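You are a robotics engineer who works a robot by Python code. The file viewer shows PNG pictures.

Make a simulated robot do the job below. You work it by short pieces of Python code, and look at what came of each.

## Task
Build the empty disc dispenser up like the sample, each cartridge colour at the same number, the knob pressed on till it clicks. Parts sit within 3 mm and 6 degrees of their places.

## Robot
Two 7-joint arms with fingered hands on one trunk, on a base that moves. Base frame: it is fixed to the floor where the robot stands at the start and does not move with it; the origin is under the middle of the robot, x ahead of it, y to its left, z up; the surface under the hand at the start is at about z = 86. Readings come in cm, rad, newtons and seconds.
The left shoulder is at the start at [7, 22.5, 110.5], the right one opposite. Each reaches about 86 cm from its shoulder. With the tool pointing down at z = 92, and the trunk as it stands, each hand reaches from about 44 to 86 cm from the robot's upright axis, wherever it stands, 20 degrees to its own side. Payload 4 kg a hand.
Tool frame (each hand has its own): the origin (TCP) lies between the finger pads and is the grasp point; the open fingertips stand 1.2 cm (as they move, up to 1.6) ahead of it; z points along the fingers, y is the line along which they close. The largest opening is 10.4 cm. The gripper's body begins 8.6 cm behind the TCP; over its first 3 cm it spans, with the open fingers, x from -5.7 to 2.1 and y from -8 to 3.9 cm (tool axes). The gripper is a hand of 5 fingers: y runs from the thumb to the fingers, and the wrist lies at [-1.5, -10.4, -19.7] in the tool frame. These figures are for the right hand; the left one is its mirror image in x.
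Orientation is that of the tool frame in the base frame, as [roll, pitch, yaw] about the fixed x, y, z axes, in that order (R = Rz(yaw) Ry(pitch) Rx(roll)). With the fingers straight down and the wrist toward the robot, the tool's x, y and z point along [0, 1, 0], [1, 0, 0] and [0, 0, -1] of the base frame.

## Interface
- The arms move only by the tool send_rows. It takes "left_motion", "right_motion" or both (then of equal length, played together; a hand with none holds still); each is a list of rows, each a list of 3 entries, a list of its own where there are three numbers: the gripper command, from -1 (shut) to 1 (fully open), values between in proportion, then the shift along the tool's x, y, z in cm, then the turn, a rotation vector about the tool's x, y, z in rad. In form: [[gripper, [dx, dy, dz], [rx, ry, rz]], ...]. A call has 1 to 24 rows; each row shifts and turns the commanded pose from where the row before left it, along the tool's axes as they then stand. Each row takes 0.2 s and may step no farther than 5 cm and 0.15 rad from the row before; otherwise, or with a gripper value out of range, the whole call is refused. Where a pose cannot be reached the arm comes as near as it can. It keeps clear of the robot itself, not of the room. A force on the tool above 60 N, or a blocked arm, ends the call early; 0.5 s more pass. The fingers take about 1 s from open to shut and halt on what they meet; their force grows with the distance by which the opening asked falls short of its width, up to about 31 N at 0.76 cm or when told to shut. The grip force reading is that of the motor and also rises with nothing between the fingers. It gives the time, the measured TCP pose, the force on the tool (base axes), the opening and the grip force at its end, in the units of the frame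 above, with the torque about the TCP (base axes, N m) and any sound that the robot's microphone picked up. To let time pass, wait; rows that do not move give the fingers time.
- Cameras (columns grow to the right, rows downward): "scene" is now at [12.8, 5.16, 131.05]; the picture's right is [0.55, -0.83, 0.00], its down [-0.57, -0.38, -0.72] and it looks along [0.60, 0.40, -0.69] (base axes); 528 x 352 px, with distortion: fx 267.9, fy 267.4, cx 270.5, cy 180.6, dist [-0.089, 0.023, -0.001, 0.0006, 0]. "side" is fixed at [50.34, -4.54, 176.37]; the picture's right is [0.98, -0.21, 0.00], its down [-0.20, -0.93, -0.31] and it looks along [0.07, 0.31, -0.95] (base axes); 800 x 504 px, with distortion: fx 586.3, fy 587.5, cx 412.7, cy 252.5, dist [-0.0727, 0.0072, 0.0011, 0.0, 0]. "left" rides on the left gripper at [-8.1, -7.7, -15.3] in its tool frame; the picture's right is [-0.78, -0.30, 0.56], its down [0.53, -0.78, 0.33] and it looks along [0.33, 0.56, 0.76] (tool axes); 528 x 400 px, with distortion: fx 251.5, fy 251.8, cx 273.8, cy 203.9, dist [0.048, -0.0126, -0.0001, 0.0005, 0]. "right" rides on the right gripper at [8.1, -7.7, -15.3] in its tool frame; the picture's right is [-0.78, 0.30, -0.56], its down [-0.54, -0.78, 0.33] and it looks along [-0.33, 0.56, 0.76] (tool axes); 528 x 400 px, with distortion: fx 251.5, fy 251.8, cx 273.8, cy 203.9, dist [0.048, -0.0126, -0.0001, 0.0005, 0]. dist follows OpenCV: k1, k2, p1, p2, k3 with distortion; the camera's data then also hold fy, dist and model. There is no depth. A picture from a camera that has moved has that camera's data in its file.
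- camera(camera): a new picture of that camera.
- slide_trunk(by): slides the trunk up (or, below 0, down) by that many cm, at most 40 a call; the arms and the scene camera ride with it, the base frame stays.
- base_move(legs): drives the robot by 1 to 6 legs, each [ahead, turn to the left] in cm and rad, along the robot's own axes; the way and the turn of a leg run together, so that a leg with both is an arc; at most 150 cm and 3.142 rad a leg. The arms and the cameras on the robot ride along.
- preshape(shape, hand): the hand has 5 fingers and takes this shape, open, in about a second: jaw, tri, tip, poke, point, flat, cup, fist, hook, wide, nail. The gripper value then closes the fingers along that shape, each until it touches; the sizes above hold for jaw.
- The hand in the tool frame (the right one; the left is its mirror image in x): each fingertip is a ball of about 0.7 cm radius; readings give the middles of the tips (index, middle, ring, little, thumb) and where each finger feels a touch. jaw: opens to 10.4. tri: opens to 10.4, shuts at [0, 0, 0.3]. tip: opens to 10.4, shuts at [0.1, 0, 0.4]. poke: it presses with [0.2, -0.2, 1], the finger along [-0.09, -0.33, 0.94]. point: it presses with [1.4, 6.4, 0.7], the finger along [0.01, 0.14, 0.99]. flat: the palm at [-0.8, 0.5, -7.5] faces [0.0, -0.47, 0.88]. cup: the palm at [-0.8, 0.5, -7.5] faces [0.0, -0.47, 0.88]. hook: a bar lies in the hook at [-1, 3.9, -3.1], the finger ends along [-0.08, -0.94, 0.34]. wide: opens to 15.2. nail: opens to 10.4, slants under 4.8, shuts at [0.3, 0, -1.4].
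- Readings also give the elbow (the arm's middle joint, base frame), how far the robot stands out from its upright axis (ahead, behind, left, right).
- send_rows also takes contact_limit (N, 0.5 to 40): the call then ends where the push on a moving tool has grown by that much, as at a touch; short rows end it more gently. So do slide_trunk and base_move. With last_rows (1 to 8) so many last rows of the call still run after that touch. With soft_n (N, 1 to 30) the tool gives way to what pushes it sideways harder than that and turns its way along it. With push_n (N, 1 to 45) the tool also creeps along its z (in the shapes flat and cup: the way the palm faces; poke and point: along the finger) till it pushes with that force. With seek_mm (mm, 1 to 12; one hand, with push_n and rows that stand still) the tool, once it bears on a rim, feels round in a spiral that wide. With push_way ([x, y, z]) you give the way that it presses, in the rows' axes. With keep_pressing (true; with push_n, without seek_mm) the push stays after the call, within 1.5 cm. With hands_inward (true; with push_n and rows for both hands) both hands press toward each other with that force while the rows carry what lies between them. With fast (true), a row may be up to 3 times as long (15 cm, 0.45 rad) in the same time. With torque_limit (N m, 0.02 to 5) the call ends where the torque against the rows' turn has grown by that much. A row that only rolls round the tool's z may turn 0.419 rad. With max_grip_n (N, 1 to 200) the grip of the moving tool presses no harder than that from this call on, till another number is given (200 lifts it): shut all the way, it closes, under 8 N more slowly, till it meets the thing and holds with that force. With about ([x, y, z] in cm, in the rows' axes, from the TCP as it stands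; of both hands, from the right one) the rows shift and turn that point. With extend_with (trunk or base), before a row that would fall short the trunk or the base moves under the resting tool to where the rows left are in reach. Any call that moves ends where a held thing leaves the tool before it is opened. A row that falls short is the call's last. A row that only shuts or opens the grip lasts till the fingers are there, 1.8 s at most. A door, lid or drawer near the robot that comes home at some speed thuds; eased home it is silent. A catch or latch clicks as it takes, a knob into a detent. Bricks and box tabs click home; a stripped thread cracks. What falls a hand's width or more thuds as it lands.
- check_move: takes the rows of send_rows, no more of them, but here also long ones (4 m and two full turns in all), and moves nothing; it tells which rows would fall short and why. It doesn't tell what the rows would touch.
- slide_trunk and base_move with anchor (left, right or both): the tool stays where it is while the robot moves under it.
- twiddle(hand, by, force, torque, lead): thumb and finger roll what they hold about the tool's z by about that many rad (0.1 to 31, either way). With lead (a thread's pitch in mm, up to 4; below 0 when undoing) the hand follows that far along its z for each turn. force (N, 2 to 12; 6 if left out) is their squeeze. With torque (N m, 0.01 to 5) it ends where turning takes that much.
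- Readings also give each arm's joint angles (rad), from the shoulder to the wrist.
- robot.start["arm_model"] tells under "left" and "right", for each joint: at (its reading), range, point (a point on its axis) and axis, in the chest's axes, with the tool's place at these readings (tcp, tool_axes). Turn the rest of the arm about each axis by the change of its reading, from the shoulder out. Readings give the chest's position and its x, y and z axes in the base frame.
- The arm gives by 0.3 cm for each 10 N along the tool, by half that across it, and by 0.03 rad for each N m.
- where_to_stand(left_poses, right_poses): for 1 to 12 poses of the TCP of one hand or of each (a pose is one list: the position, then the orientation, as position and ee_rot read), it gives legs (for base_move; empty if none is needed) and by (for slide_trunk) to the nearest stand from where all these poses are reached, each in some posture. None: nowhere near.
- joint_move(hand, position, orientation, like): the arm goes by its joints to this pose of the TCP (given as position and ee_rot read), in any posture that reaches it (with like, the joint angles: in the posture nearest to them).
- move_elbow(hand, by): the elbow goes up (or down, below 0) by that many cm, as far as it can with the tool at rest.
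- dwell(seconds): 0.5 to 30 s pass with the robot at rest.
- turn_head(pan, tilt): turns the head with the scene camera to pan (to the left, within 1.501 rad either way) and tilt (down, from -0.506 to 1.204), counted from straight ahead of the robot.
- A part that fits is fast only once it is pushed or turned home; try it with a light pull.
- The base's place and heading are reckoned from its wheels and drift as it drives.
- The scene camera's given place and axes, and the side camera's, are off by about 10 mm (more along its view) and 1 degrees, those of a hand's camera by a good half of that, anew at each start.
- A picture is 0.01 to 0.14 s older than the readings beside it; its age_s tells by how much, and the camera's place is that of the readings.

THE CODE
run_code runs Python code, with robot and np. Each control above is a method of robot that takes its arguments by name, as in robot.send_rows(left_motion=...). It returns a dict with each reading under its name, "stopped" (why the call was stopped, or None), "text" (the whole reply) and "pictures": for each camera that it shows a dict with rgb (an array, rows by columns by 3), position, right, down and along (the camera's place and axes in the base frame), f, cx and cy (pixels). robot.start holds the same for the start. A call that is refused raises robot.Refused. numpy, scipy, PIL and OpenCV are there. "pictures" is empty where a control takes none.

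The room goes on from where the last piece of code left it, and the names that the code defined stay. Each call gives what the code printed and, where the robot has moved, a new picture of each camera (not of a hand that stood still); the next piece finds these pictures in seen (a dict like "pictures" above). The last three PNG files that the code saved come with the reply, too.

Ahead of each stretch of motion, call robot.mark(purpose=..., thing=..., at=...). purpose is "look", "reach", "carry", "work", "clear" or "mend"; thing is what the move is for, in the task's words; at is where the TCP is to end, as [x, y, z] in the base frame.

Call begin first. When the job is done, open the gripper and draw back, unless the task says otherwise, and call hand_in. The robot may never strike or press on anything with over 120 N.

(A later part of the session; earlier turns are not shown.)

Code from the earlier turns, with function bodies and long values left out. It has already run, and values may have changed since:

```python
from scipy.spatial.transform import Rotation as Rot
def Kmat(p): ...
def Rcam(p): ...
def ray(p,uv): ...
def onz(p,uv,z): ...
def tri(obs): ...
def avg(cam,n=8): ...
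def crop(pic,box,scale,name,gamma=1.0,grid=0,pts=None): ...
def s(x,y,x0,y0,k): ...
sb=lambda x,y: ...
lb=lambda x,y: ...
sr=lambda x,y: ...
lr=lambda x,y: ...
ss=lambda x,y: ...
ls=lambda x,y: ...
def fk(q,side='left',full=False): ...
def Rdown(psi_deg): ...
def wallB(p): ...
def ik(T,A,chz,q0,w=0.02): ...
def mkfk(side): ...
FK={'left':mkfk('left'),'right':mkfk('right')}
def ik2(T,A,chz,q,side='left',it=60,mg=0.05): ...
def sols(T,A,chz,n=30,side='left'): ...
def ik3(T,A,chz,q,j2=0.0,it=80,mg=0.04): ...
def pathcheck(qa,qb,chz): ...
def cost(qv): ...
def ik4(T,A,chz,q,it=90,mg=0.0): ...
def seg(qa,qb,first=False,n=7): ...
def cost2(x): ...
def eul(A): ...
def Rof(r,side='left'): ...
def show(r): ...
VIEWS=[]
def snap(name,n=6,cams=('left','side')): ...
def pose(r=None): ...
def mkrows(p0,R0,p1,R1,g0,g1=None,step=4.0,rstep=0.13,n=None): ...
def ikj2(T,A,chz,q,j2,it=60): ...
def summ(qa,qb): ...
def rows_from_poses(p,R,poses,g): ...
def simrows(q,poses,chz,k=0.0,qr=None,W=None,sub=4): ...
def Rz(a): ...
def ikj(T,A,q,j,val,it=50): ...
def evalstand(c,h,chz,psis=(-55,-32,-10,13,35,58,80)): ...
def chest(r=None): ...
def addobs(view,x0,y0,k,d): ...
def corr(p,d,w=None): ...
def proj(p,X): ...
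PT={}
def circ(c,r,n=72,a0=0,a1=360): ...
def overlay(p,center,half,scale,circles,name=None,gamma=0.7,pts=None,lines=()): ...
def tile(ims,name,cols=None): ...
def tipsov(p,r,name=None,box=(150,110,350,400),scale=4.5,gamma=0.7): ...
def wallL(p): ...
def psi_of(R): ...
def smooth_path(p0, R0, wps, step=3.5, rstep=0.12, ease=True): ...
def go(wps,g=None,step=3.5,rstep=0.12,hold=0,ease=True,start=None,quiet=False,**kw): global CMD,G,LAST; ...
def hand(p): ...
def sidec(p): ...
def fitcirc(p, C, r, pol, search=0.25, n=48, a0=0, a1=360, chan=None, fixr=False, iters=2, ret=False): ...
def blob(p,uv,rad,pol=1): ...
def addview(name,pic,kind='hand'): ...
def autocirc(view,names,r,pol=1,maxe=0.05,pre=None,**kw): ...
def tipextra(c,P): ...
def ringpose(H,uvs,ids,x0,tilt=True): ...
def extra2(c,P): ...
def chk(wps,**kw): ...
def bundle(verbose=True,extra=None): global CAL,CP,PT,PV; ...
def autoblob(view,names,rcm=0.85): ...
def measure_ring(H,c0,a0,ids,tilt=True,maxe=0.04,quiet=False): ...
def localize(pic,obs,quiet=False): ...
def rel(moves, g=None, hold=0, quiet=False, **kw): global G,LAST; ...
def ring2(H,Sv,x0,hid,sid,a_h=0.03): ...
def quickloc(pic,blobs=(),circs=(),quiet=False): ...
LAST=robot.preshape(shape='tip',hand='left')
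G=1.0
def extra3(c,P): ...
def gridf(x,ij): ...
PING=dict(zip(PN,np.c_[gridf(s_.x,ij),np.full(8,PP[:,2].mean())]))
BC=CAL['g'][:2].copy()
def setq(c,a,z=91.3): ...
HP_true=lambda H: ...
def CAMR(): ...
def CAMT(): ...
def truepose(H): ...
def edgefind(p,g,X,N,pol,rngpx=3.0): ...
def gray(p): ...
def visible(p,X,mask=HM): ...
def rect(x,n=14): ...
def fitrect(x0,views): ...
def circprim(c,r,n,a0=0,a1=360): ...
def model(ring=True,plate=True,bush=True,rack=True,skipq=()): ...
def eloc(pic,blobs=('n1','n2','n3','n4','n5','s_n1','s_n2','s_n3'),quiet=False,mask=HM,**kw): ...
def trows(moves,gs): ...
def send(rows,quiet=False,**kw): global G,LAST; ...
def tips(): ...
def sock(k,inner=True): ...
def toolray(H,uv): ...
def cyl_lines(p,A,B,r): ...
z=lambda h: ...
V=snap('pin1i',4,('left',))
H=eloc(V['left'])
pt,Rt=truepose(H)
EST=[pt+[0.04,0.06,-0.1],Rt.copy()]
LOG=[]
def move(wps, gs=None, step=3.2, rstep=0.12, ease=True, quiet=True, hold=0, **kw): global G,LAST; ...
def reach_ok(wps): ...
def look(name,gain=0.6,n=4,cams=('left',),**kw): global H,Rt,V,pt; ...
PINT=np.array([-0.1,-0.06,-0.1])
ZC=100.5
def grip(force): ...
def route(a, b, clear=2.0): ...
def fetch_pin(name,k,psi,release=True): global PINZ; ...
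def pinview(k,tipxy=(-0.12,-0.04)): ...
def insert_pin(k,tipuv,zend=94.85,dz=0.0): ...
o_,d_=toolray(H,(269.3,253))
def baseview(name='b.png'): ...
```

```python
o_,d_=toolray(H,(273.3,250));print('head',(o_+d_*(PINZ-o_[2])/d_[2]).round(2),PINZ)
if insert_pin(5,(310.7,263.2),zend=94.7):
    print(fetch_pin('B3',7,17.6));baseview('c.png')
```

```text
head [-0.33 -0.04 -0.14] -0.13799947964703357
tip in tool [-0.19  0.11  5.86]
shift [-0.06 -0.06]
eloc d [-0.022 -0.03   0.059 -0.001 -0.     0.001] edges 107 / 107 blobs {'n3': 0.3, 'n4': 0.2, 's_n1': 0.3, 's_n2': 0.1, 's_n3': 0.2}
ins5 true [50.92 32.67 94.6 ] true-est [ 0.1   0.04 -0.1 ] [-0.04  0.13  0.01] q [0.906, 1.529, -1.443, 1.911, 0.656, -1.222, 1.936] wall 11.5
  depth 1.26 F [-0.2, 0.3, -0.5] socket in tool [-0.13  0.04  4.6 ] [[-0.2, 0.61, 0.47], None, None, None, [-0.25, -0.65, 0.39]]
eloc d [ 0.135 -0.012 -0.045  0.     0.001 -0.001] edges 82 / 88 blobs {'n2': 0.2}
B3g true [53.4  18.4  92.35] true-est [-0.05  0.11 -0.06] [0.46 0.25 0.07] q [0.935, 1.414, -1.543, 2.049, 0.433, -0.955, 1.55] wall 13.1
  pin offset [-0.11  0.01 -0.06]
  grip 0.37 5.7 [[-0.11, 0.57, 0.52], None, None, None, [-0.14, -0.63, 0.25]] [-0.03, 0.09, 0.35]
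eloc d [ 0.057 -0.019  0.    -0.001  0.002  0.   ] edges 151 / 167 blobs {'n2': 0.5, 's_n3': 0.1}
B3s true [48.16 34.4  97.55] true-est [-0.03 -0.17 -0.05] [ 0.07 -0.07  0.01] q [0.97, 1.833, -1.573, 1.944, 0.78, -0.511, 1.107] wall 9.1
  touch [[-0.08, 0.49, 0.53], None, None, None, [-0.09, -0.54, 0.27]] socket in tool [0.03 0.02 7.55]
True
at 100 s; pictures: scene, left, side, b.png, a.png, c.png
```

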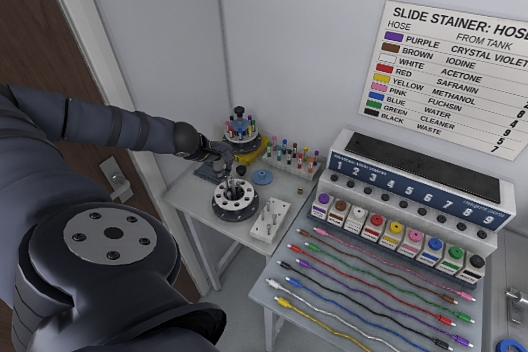

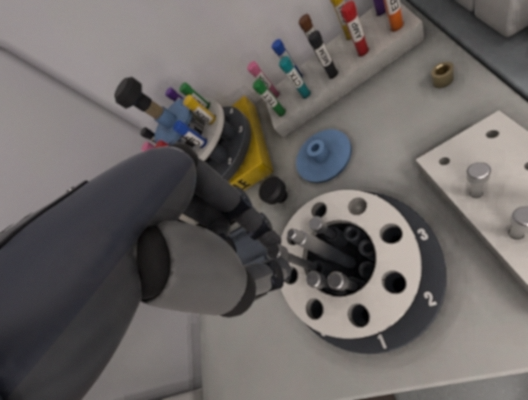

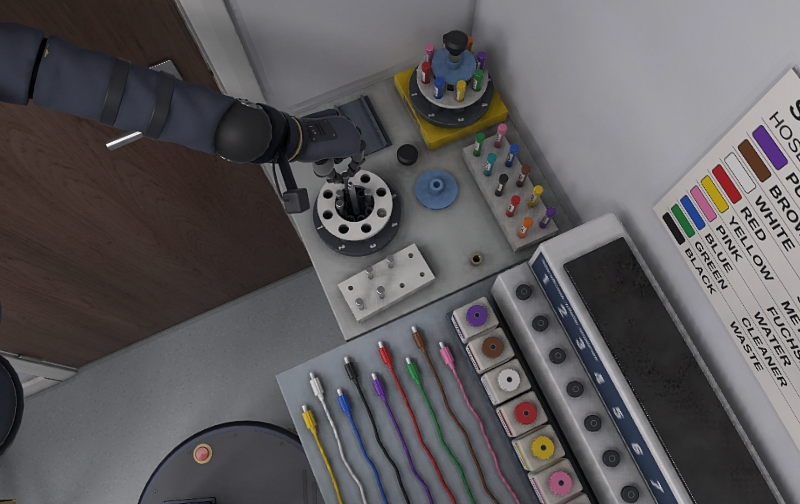

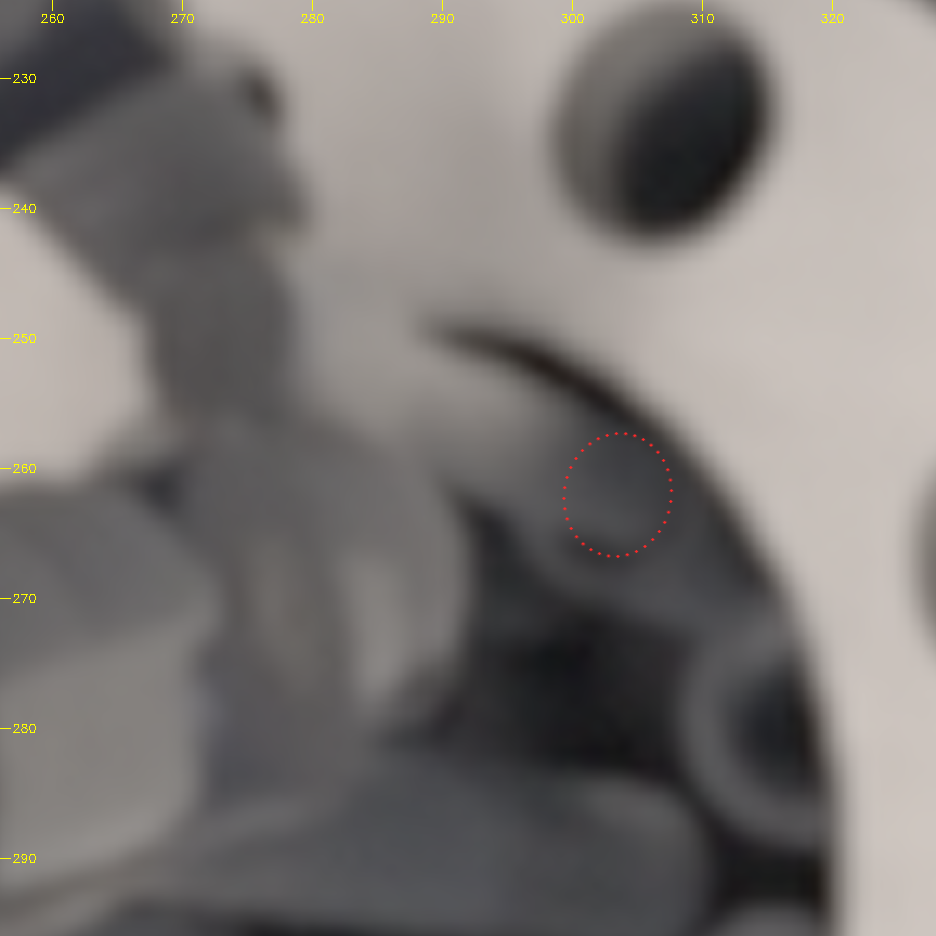

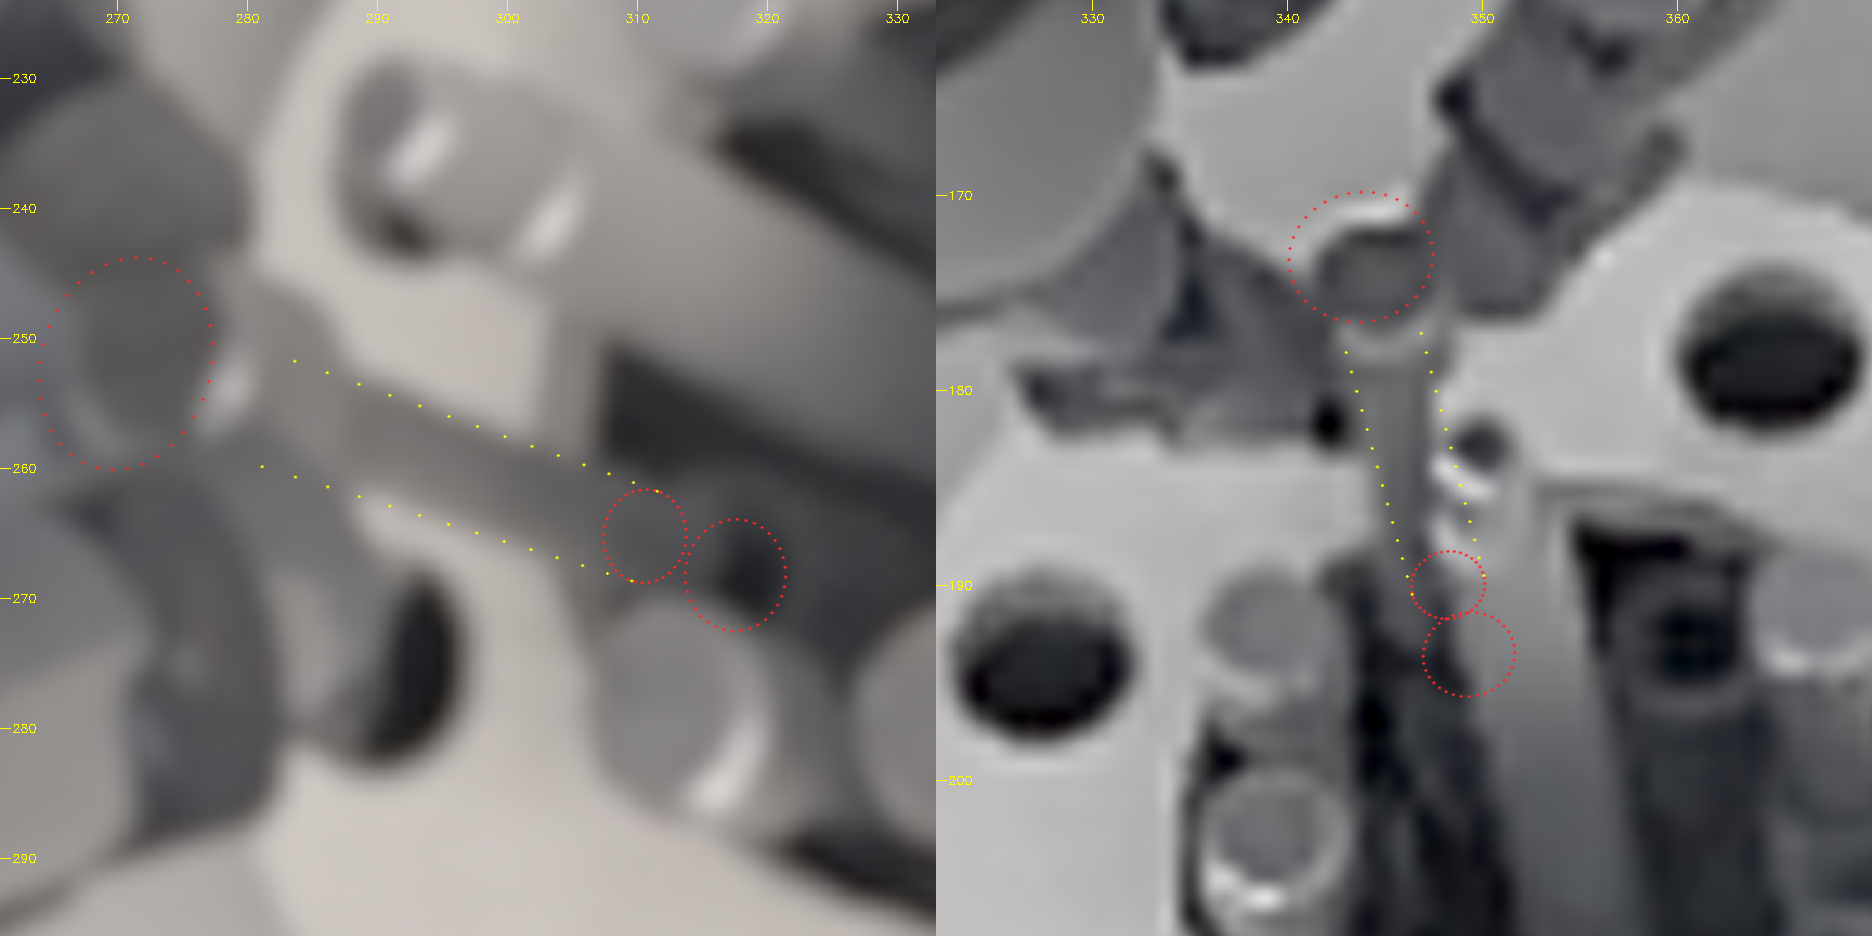

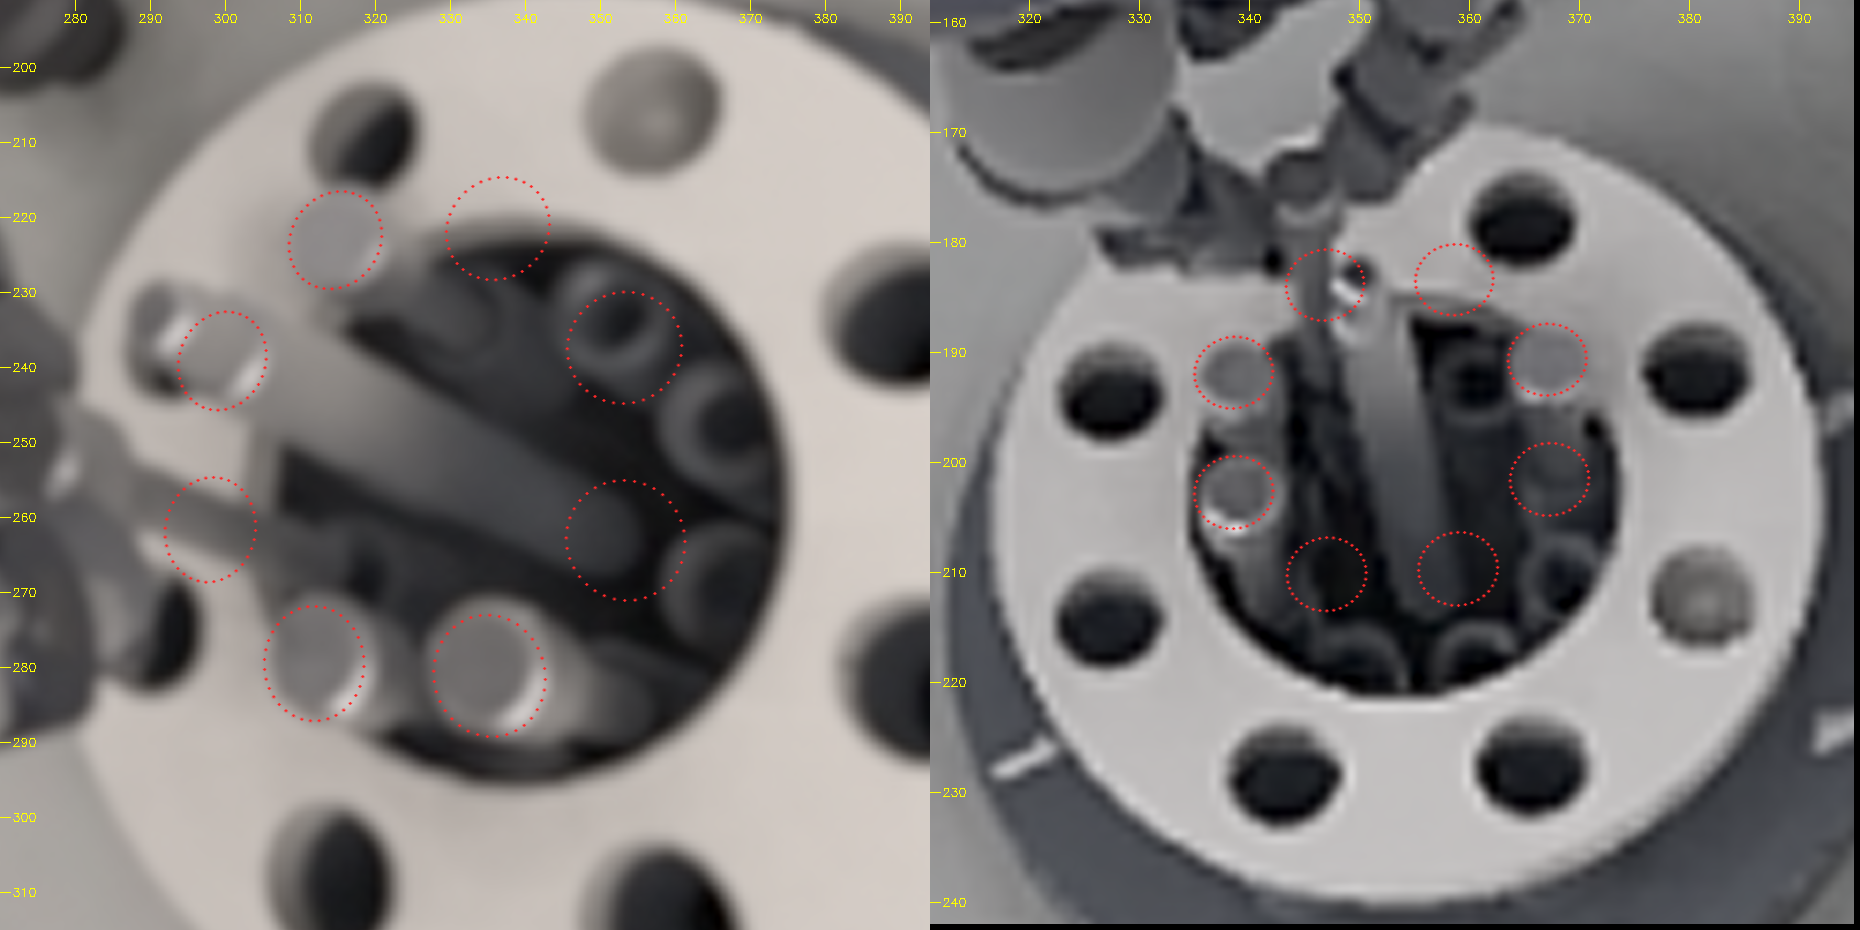

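```python
Sv=sidec(V['side'])
for nm,a_,b_ in (('head',(272.8,251),(344.9,174.4)),('tip',(313,266.3),(348.1,191))):
    X,e=tri([(H,a_),(Sv,b_)]);print(nm,(Rt.T@(X-pt)).round(2),e)
crop(H,(295,250,335,285),22,'a.png',0.4,5)
print(PINZ)
```

```text
head [-0.21  0.02  0.07] [0.04, 0.04]
tip [-0.16 -0.11  6.13] [0.02, 0.02]
-0.15850112788975362
at 100 s; pictures: a.png
```

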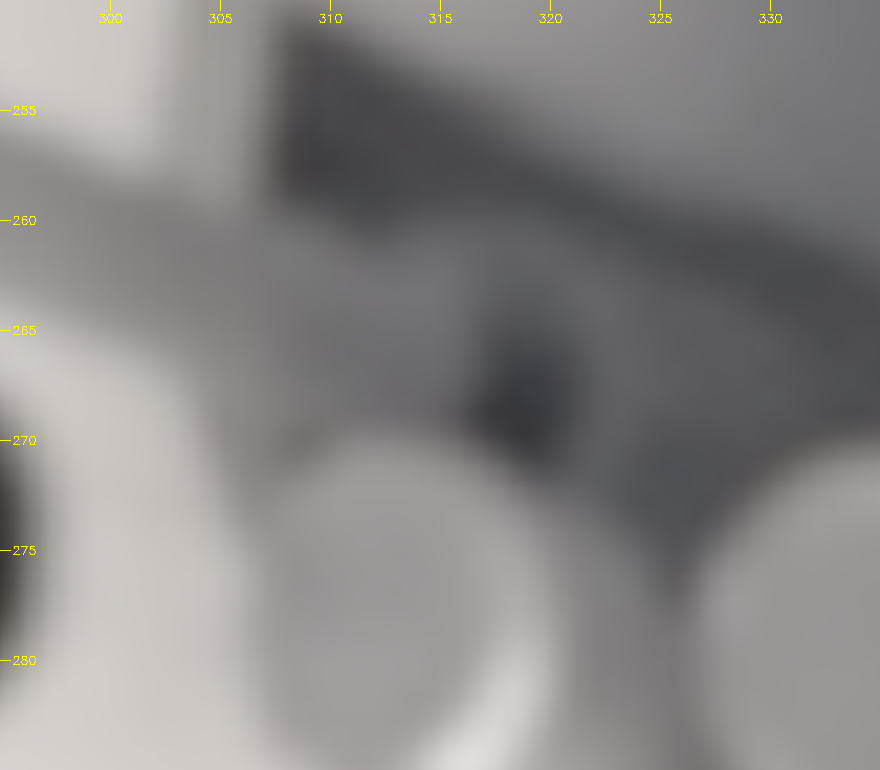

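```python
PINT=np.array([-0.08,-0.06,-0.2])
if insert_pin(7,(313.1,266.0),dz=0.24,zend=94.85):
    print(fetch_pin('A3',4,17.6));baseview('c.png')
```

```text
tip in tool [-0.22 -0.12  6.08]
shift [0.07 0.24]
eloc d [-0.014 -0.034 -0.059 -0.001  0.001  0.   ] edges 135 / 151 blobs {'n2': 0.6, 's_n3': 0.4}
ins7 true [48.38 34.74 94.97] true-est [0.15 0.06 0.12] [ 0.01 -0.07 -0.  ] q [0.97, 1.782, -1.635, 1.892, 0.681, -0.469, 1.197] wall 9.2
  depth 1.11 F [0.4, -1.0, -1.0] socket in tool [-0.23 -0.29  4.97] [[-0.15, 0.52, 0.5], None, None, None, [-0.24, -0.57, 0.41]]
eloc d [ 0.096  0.111 -0.034 -0.001  0.001 -0.   ] edges 112 / 124 blobs {'n2': 0.3}
A3g true [52.19 21.57 92.39] true-est [-0.2  -0.11  0.08] [ 0.13 -0.14 -0.02] q [0.941, 1.496, -1.588, 2.033, 0.417, -0.845, 1.546] wall 11.6
  pin offset [0.04 0.22 0.08]
  grip 1.02 5.9 [[-0.11, 0.75, 0.28], None, None, None, [0.02, -0.52, 0.32]] [-0.03, 0.19, -0.15]
eloc d [ 0.065 -0.078  0.076 -0.001  0.001  0.001] edges 160 / 165 blobs {'n2': 0.3, 'n3': 0.2}
A3s true [50.83 30.9  97.56] true-est [ 0.1  -0.06 -0.04] [ 0.12 -0.07 -0.02] q [0.997, 1.742, -1.539, 1.972, 0.737, -0.637, 1.178] wall 9.8
  touch [[-0.15, 0.55, 0.33], None, None, None, [0.0, -0.52, 0.29]] socket in tool [-0.05 -0.13  7.56]
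True
at 110 s; pictures: scene, left, side, b.png, a.png, c.png
```

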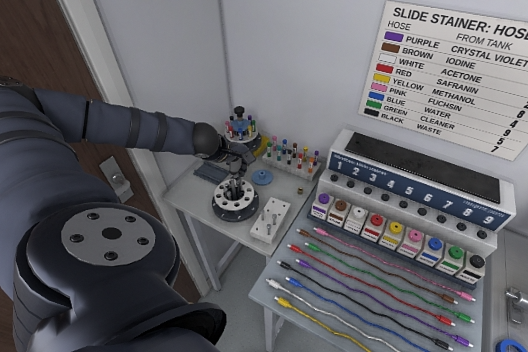

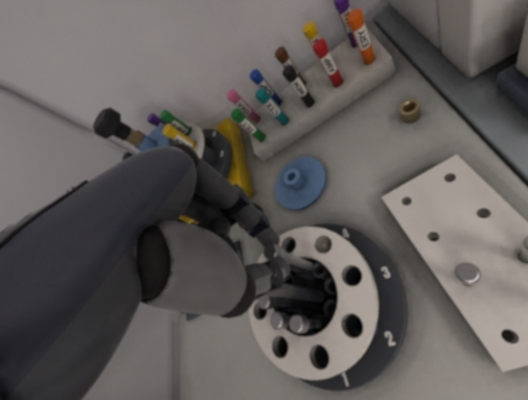

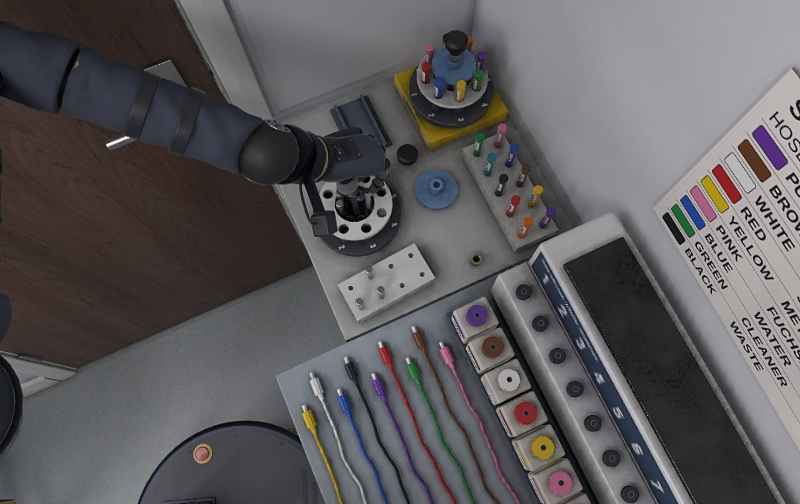

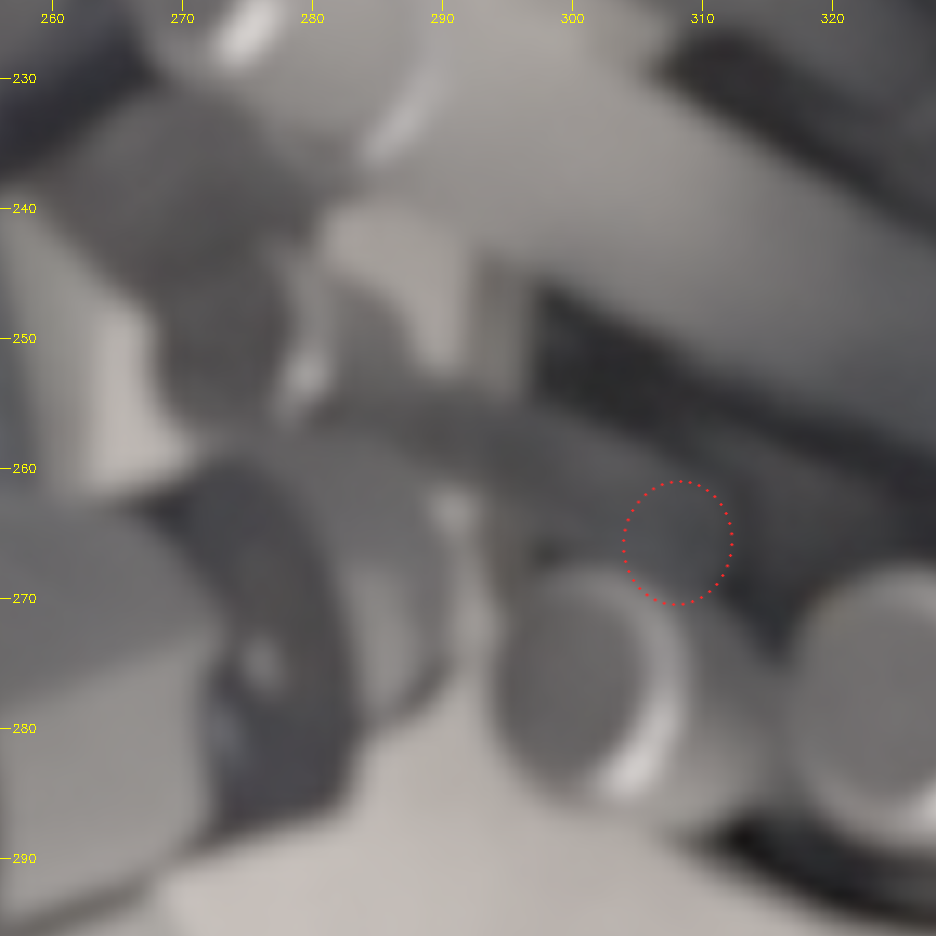

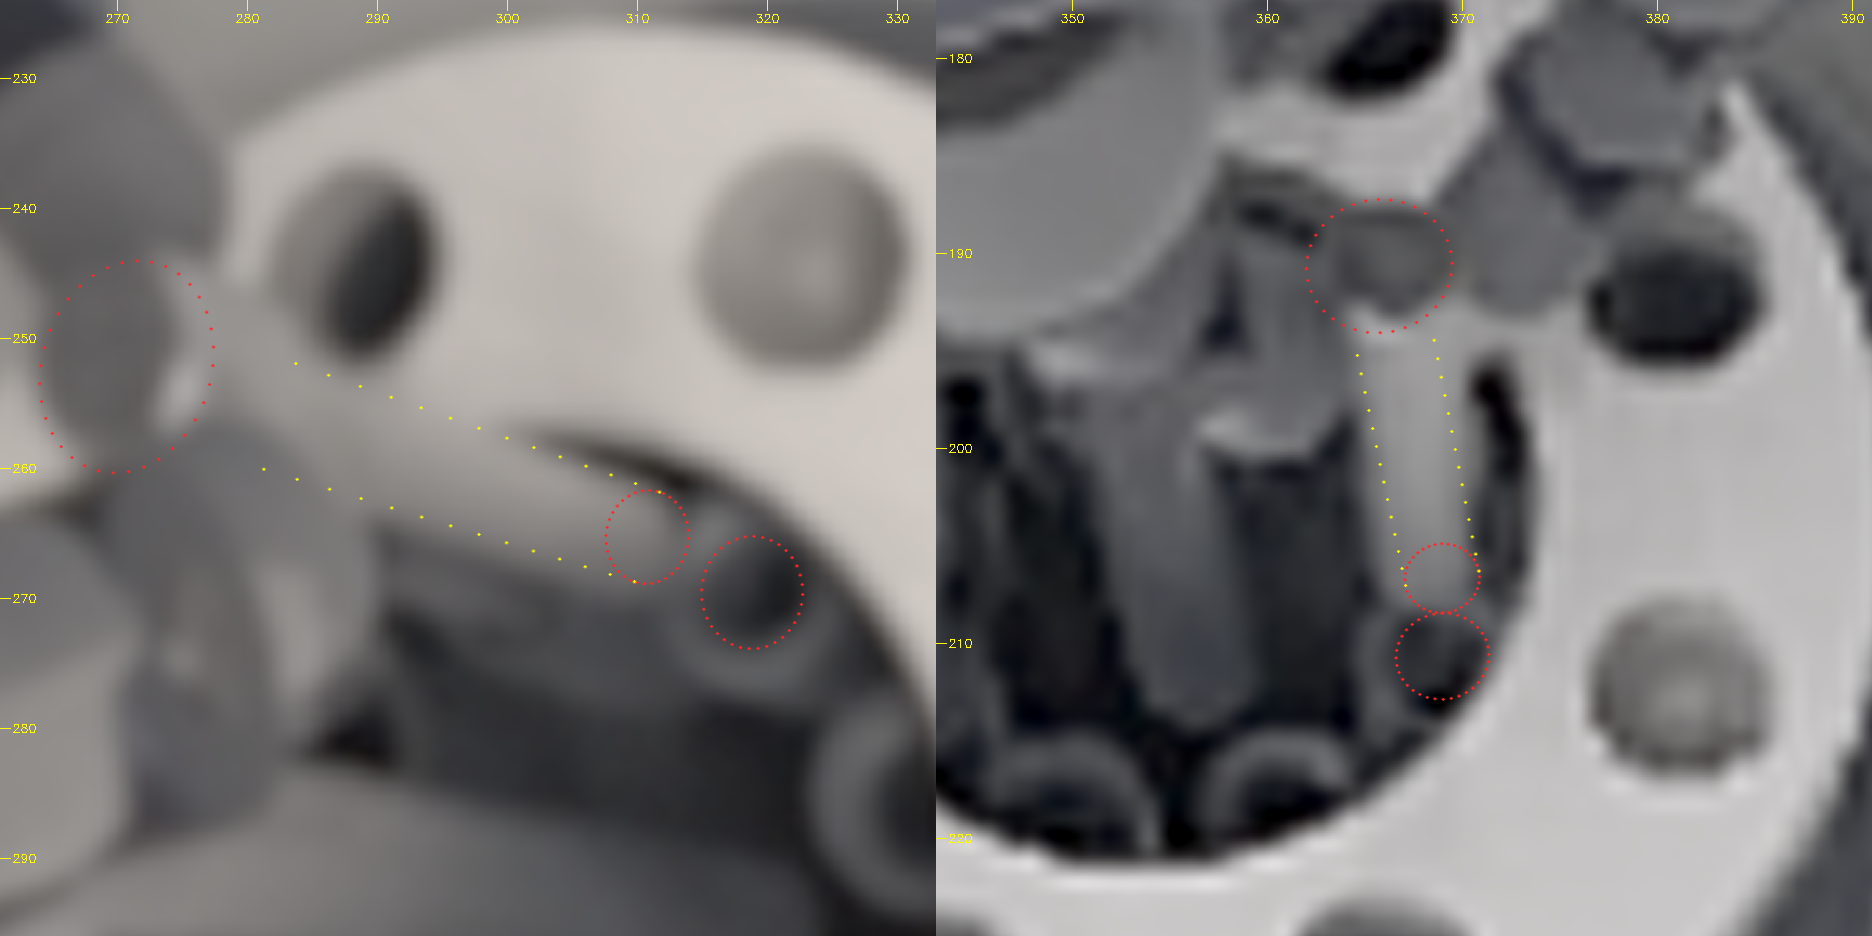

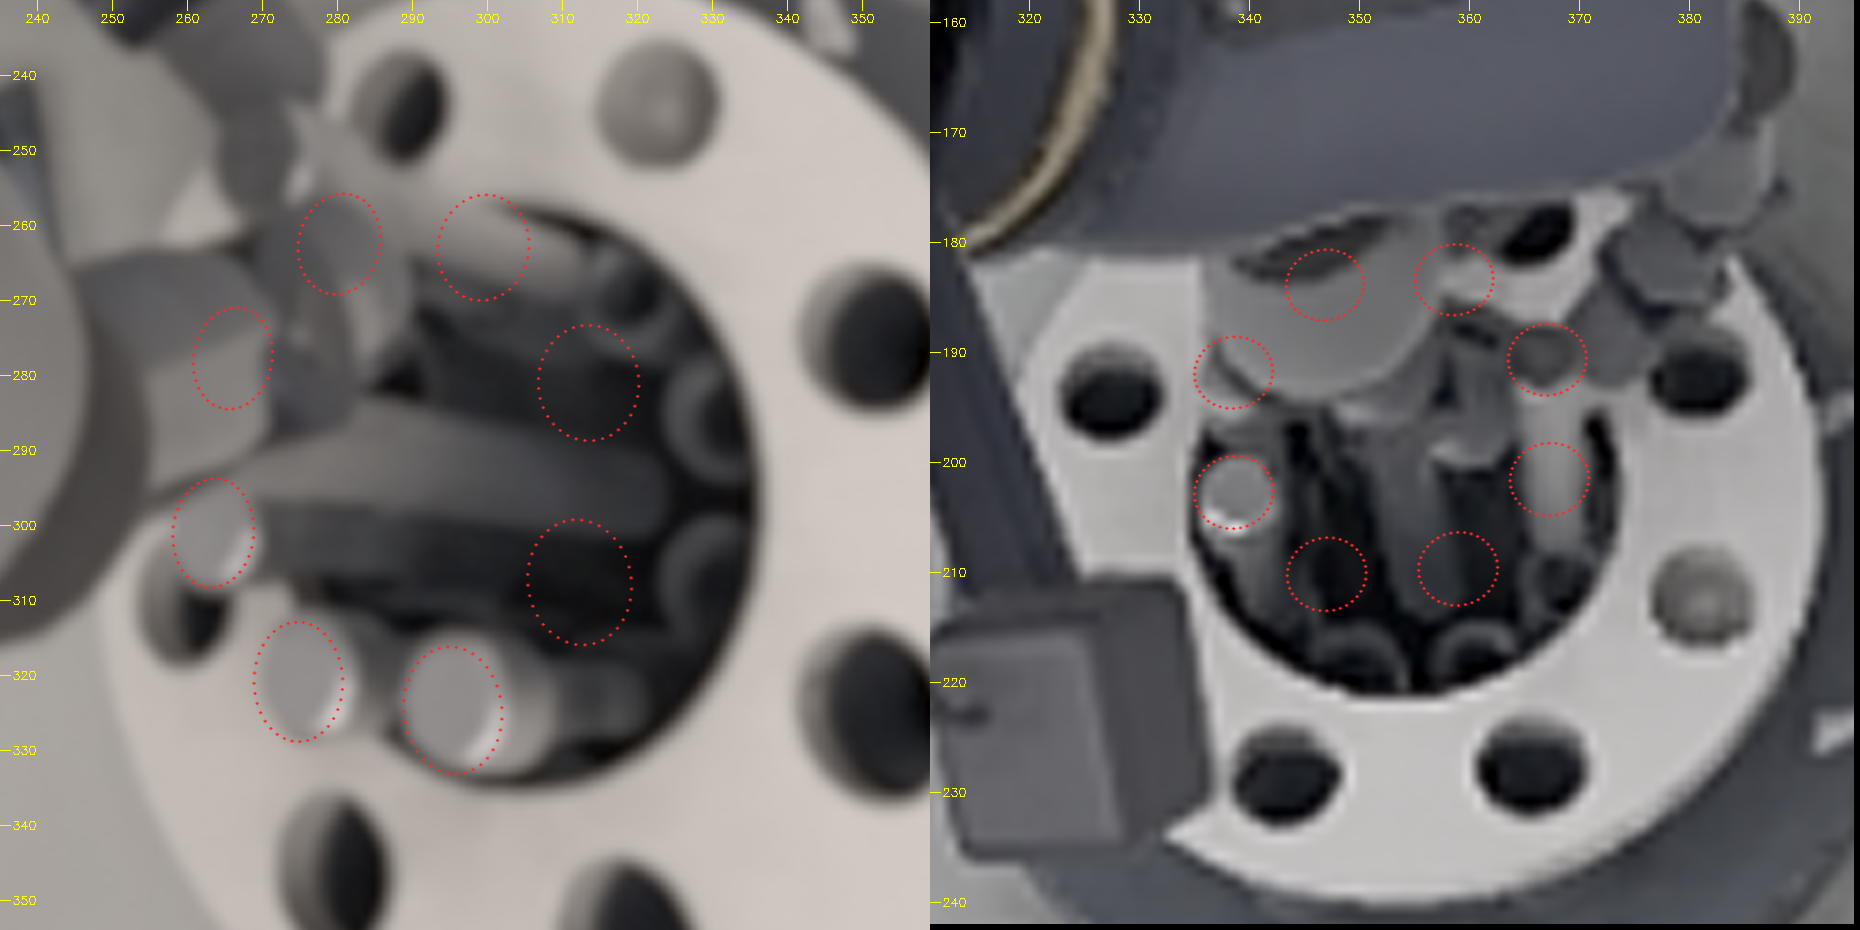

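```python
def tri2(ha,hb,ta,tb):
    Sv=sidec(V['side']);out=[]
    for nm,a_,b_ in (('head',ha,hb),('tip',ta,tb)):
        X,e=tri([(H,a_),(Sv,b_)]);out.append(Rt.T@(X-pt));print(nm,out[-1].round(2),e)
    return out
def worst_elbow(T,psi):
    o,Rc=chest();w=[]
    for j3 in (-1.0,-1.3,-1.6,-1.9):
        q,ok=ikj(Rc.T@(np.array(T)-o),Rc.T@Rdown(psi),np.array(LAST['left_joint angles']),2,j3,it=100)
        w.append((round(float(wallL(o+Rc@FK['left'](q)[2][3])),1),q[4:].round(1).tolist()) if ok else None)
    return w
for T,psi in (([50,34.2,100.5],-27.4),([50,34.2,95],-27.4),([47.4,30.1,100.5],-55),([47.4,30.1,95],-55),([46.6,16,92],-55)):print(psi,worst_elbow(T,psi))
hd,tp=tri2((269.8,250.6),(366.2,190.3),(309.4,265.4),(368.1,206.3))
if insert_pin(4,(309.4,265.4),dz=(hd[2]+6+tp[2])/2-6-PINZ):
    print(fetch_pin('A2',6,-27.4));baseview('c.png')
```

```text
-27.4 [(10.6, [2.6, -0.5, -1.2]), (9.6, [2.3, -0.6, -1.0]), (9.1, [2.2, -0.6, -0.9]), (8.9, [2.0, -0.7, -0.8])]
-27.4 [(10.6, [2.7, -0.4, -1.3]), (10.1, [2.5, -0.4, -1.1]), (9.7, [2.4, -0.5, -1.1]), (9.5, [2.2, -0.5, -1.0])]
-55 [(10.4, [2.6, -0.8, -1.5]), (9.7, [2.4, -0.8, -1.4]), (9.3, [2.3, -0.9, -1.3]), (9.1, [2.2, -0.9, -1.3])]
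-55 [(10.5, [2.6, -0.7, -1.6]), (10.2, [2.5, -0.7, -1.6]), (9.9, [2.4, -0.8, -1.5]), (9.8, [2.4, -0.8, -1.5])]
-55 [(10.9, [1.9, -0.4, -0.9]), (10.9, [1.9, -0.4, -0.9]), (10.9, [1.9, -0.4, -0.9]), (10.9, [1.9, -0.4, -0.9])]
head [-0.12  0.01 -0.23] [0.0, 0.0]
tip [-0.24 -0.21  5.29] [0.01, 0.01]
tip in tool [-0.14 -0.12  5.53]
shift [0.   0.08]
eloc d [ 0.083 -0.056 -0.054 -0.001  0.001 -0.001] edges 149 / 156 blobs {'n2': 0.3, 'n3': 0.2, 's_n3': 0.3}
ins4 true [50.8  31.12 94.93] true-est [-0.01  0.12  0.08] [0.09 0.01 0.  ] q [0.972, 1.7, -1.59, 1.929, 0.635, -0.59, 1.271] wall 9.7
  depth 0.6 F [-1.0, -0.6, -0.9] socket in tool [-0.27 -0.16  4.92] [[-0.06, 0.56, 0.37], None, None, None, [-0.01, -0.45, 0.3]]
eloc d [ 0.014 -0.058 -0.    -0.001  0.    -0.   ] edges 64 / 77 blobs {'n2': 0.5}
A2g true [48.97 20.58 92.22] true-est [-0.08  0.02 -0.09] [0.02 0.01 0.08] q [0.82, 1.623, -1.508, 1.941, 1.239, -0.278, 0.112] wall 10.5
  pin offset [ 0.02  0.08 -0.09]
  grip 0.8 6.2 [[-0.29, 0.47, 0.41], None, None, None, [-0.18, -0.71, 0.27]] [0.1, -0.03, -0.04]
eloc d [ 0.165 -0.134 -0.061  0.     0.003  0.001] edges 172 / 197 blobs {'n1': 0.5, 'n3': 1.9}
A2s true [50.12 34.19 97.65] true-est [ 0.04 -0.03  0.05] [-0.02  0.16  0.05] q [1.059, 1.737, -1.599, 1.604, 2.26, -0.541, -0.97] wall 9.6
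  touch [[-0.23, 0.44, 0.41], None, None, None, [-0.12, -0.72, 0.34]] socket in tool [-0.1  -0.07  7.65]
True
at 121 s; pictures: scene, left, side, b.png, a.png, c.png
```

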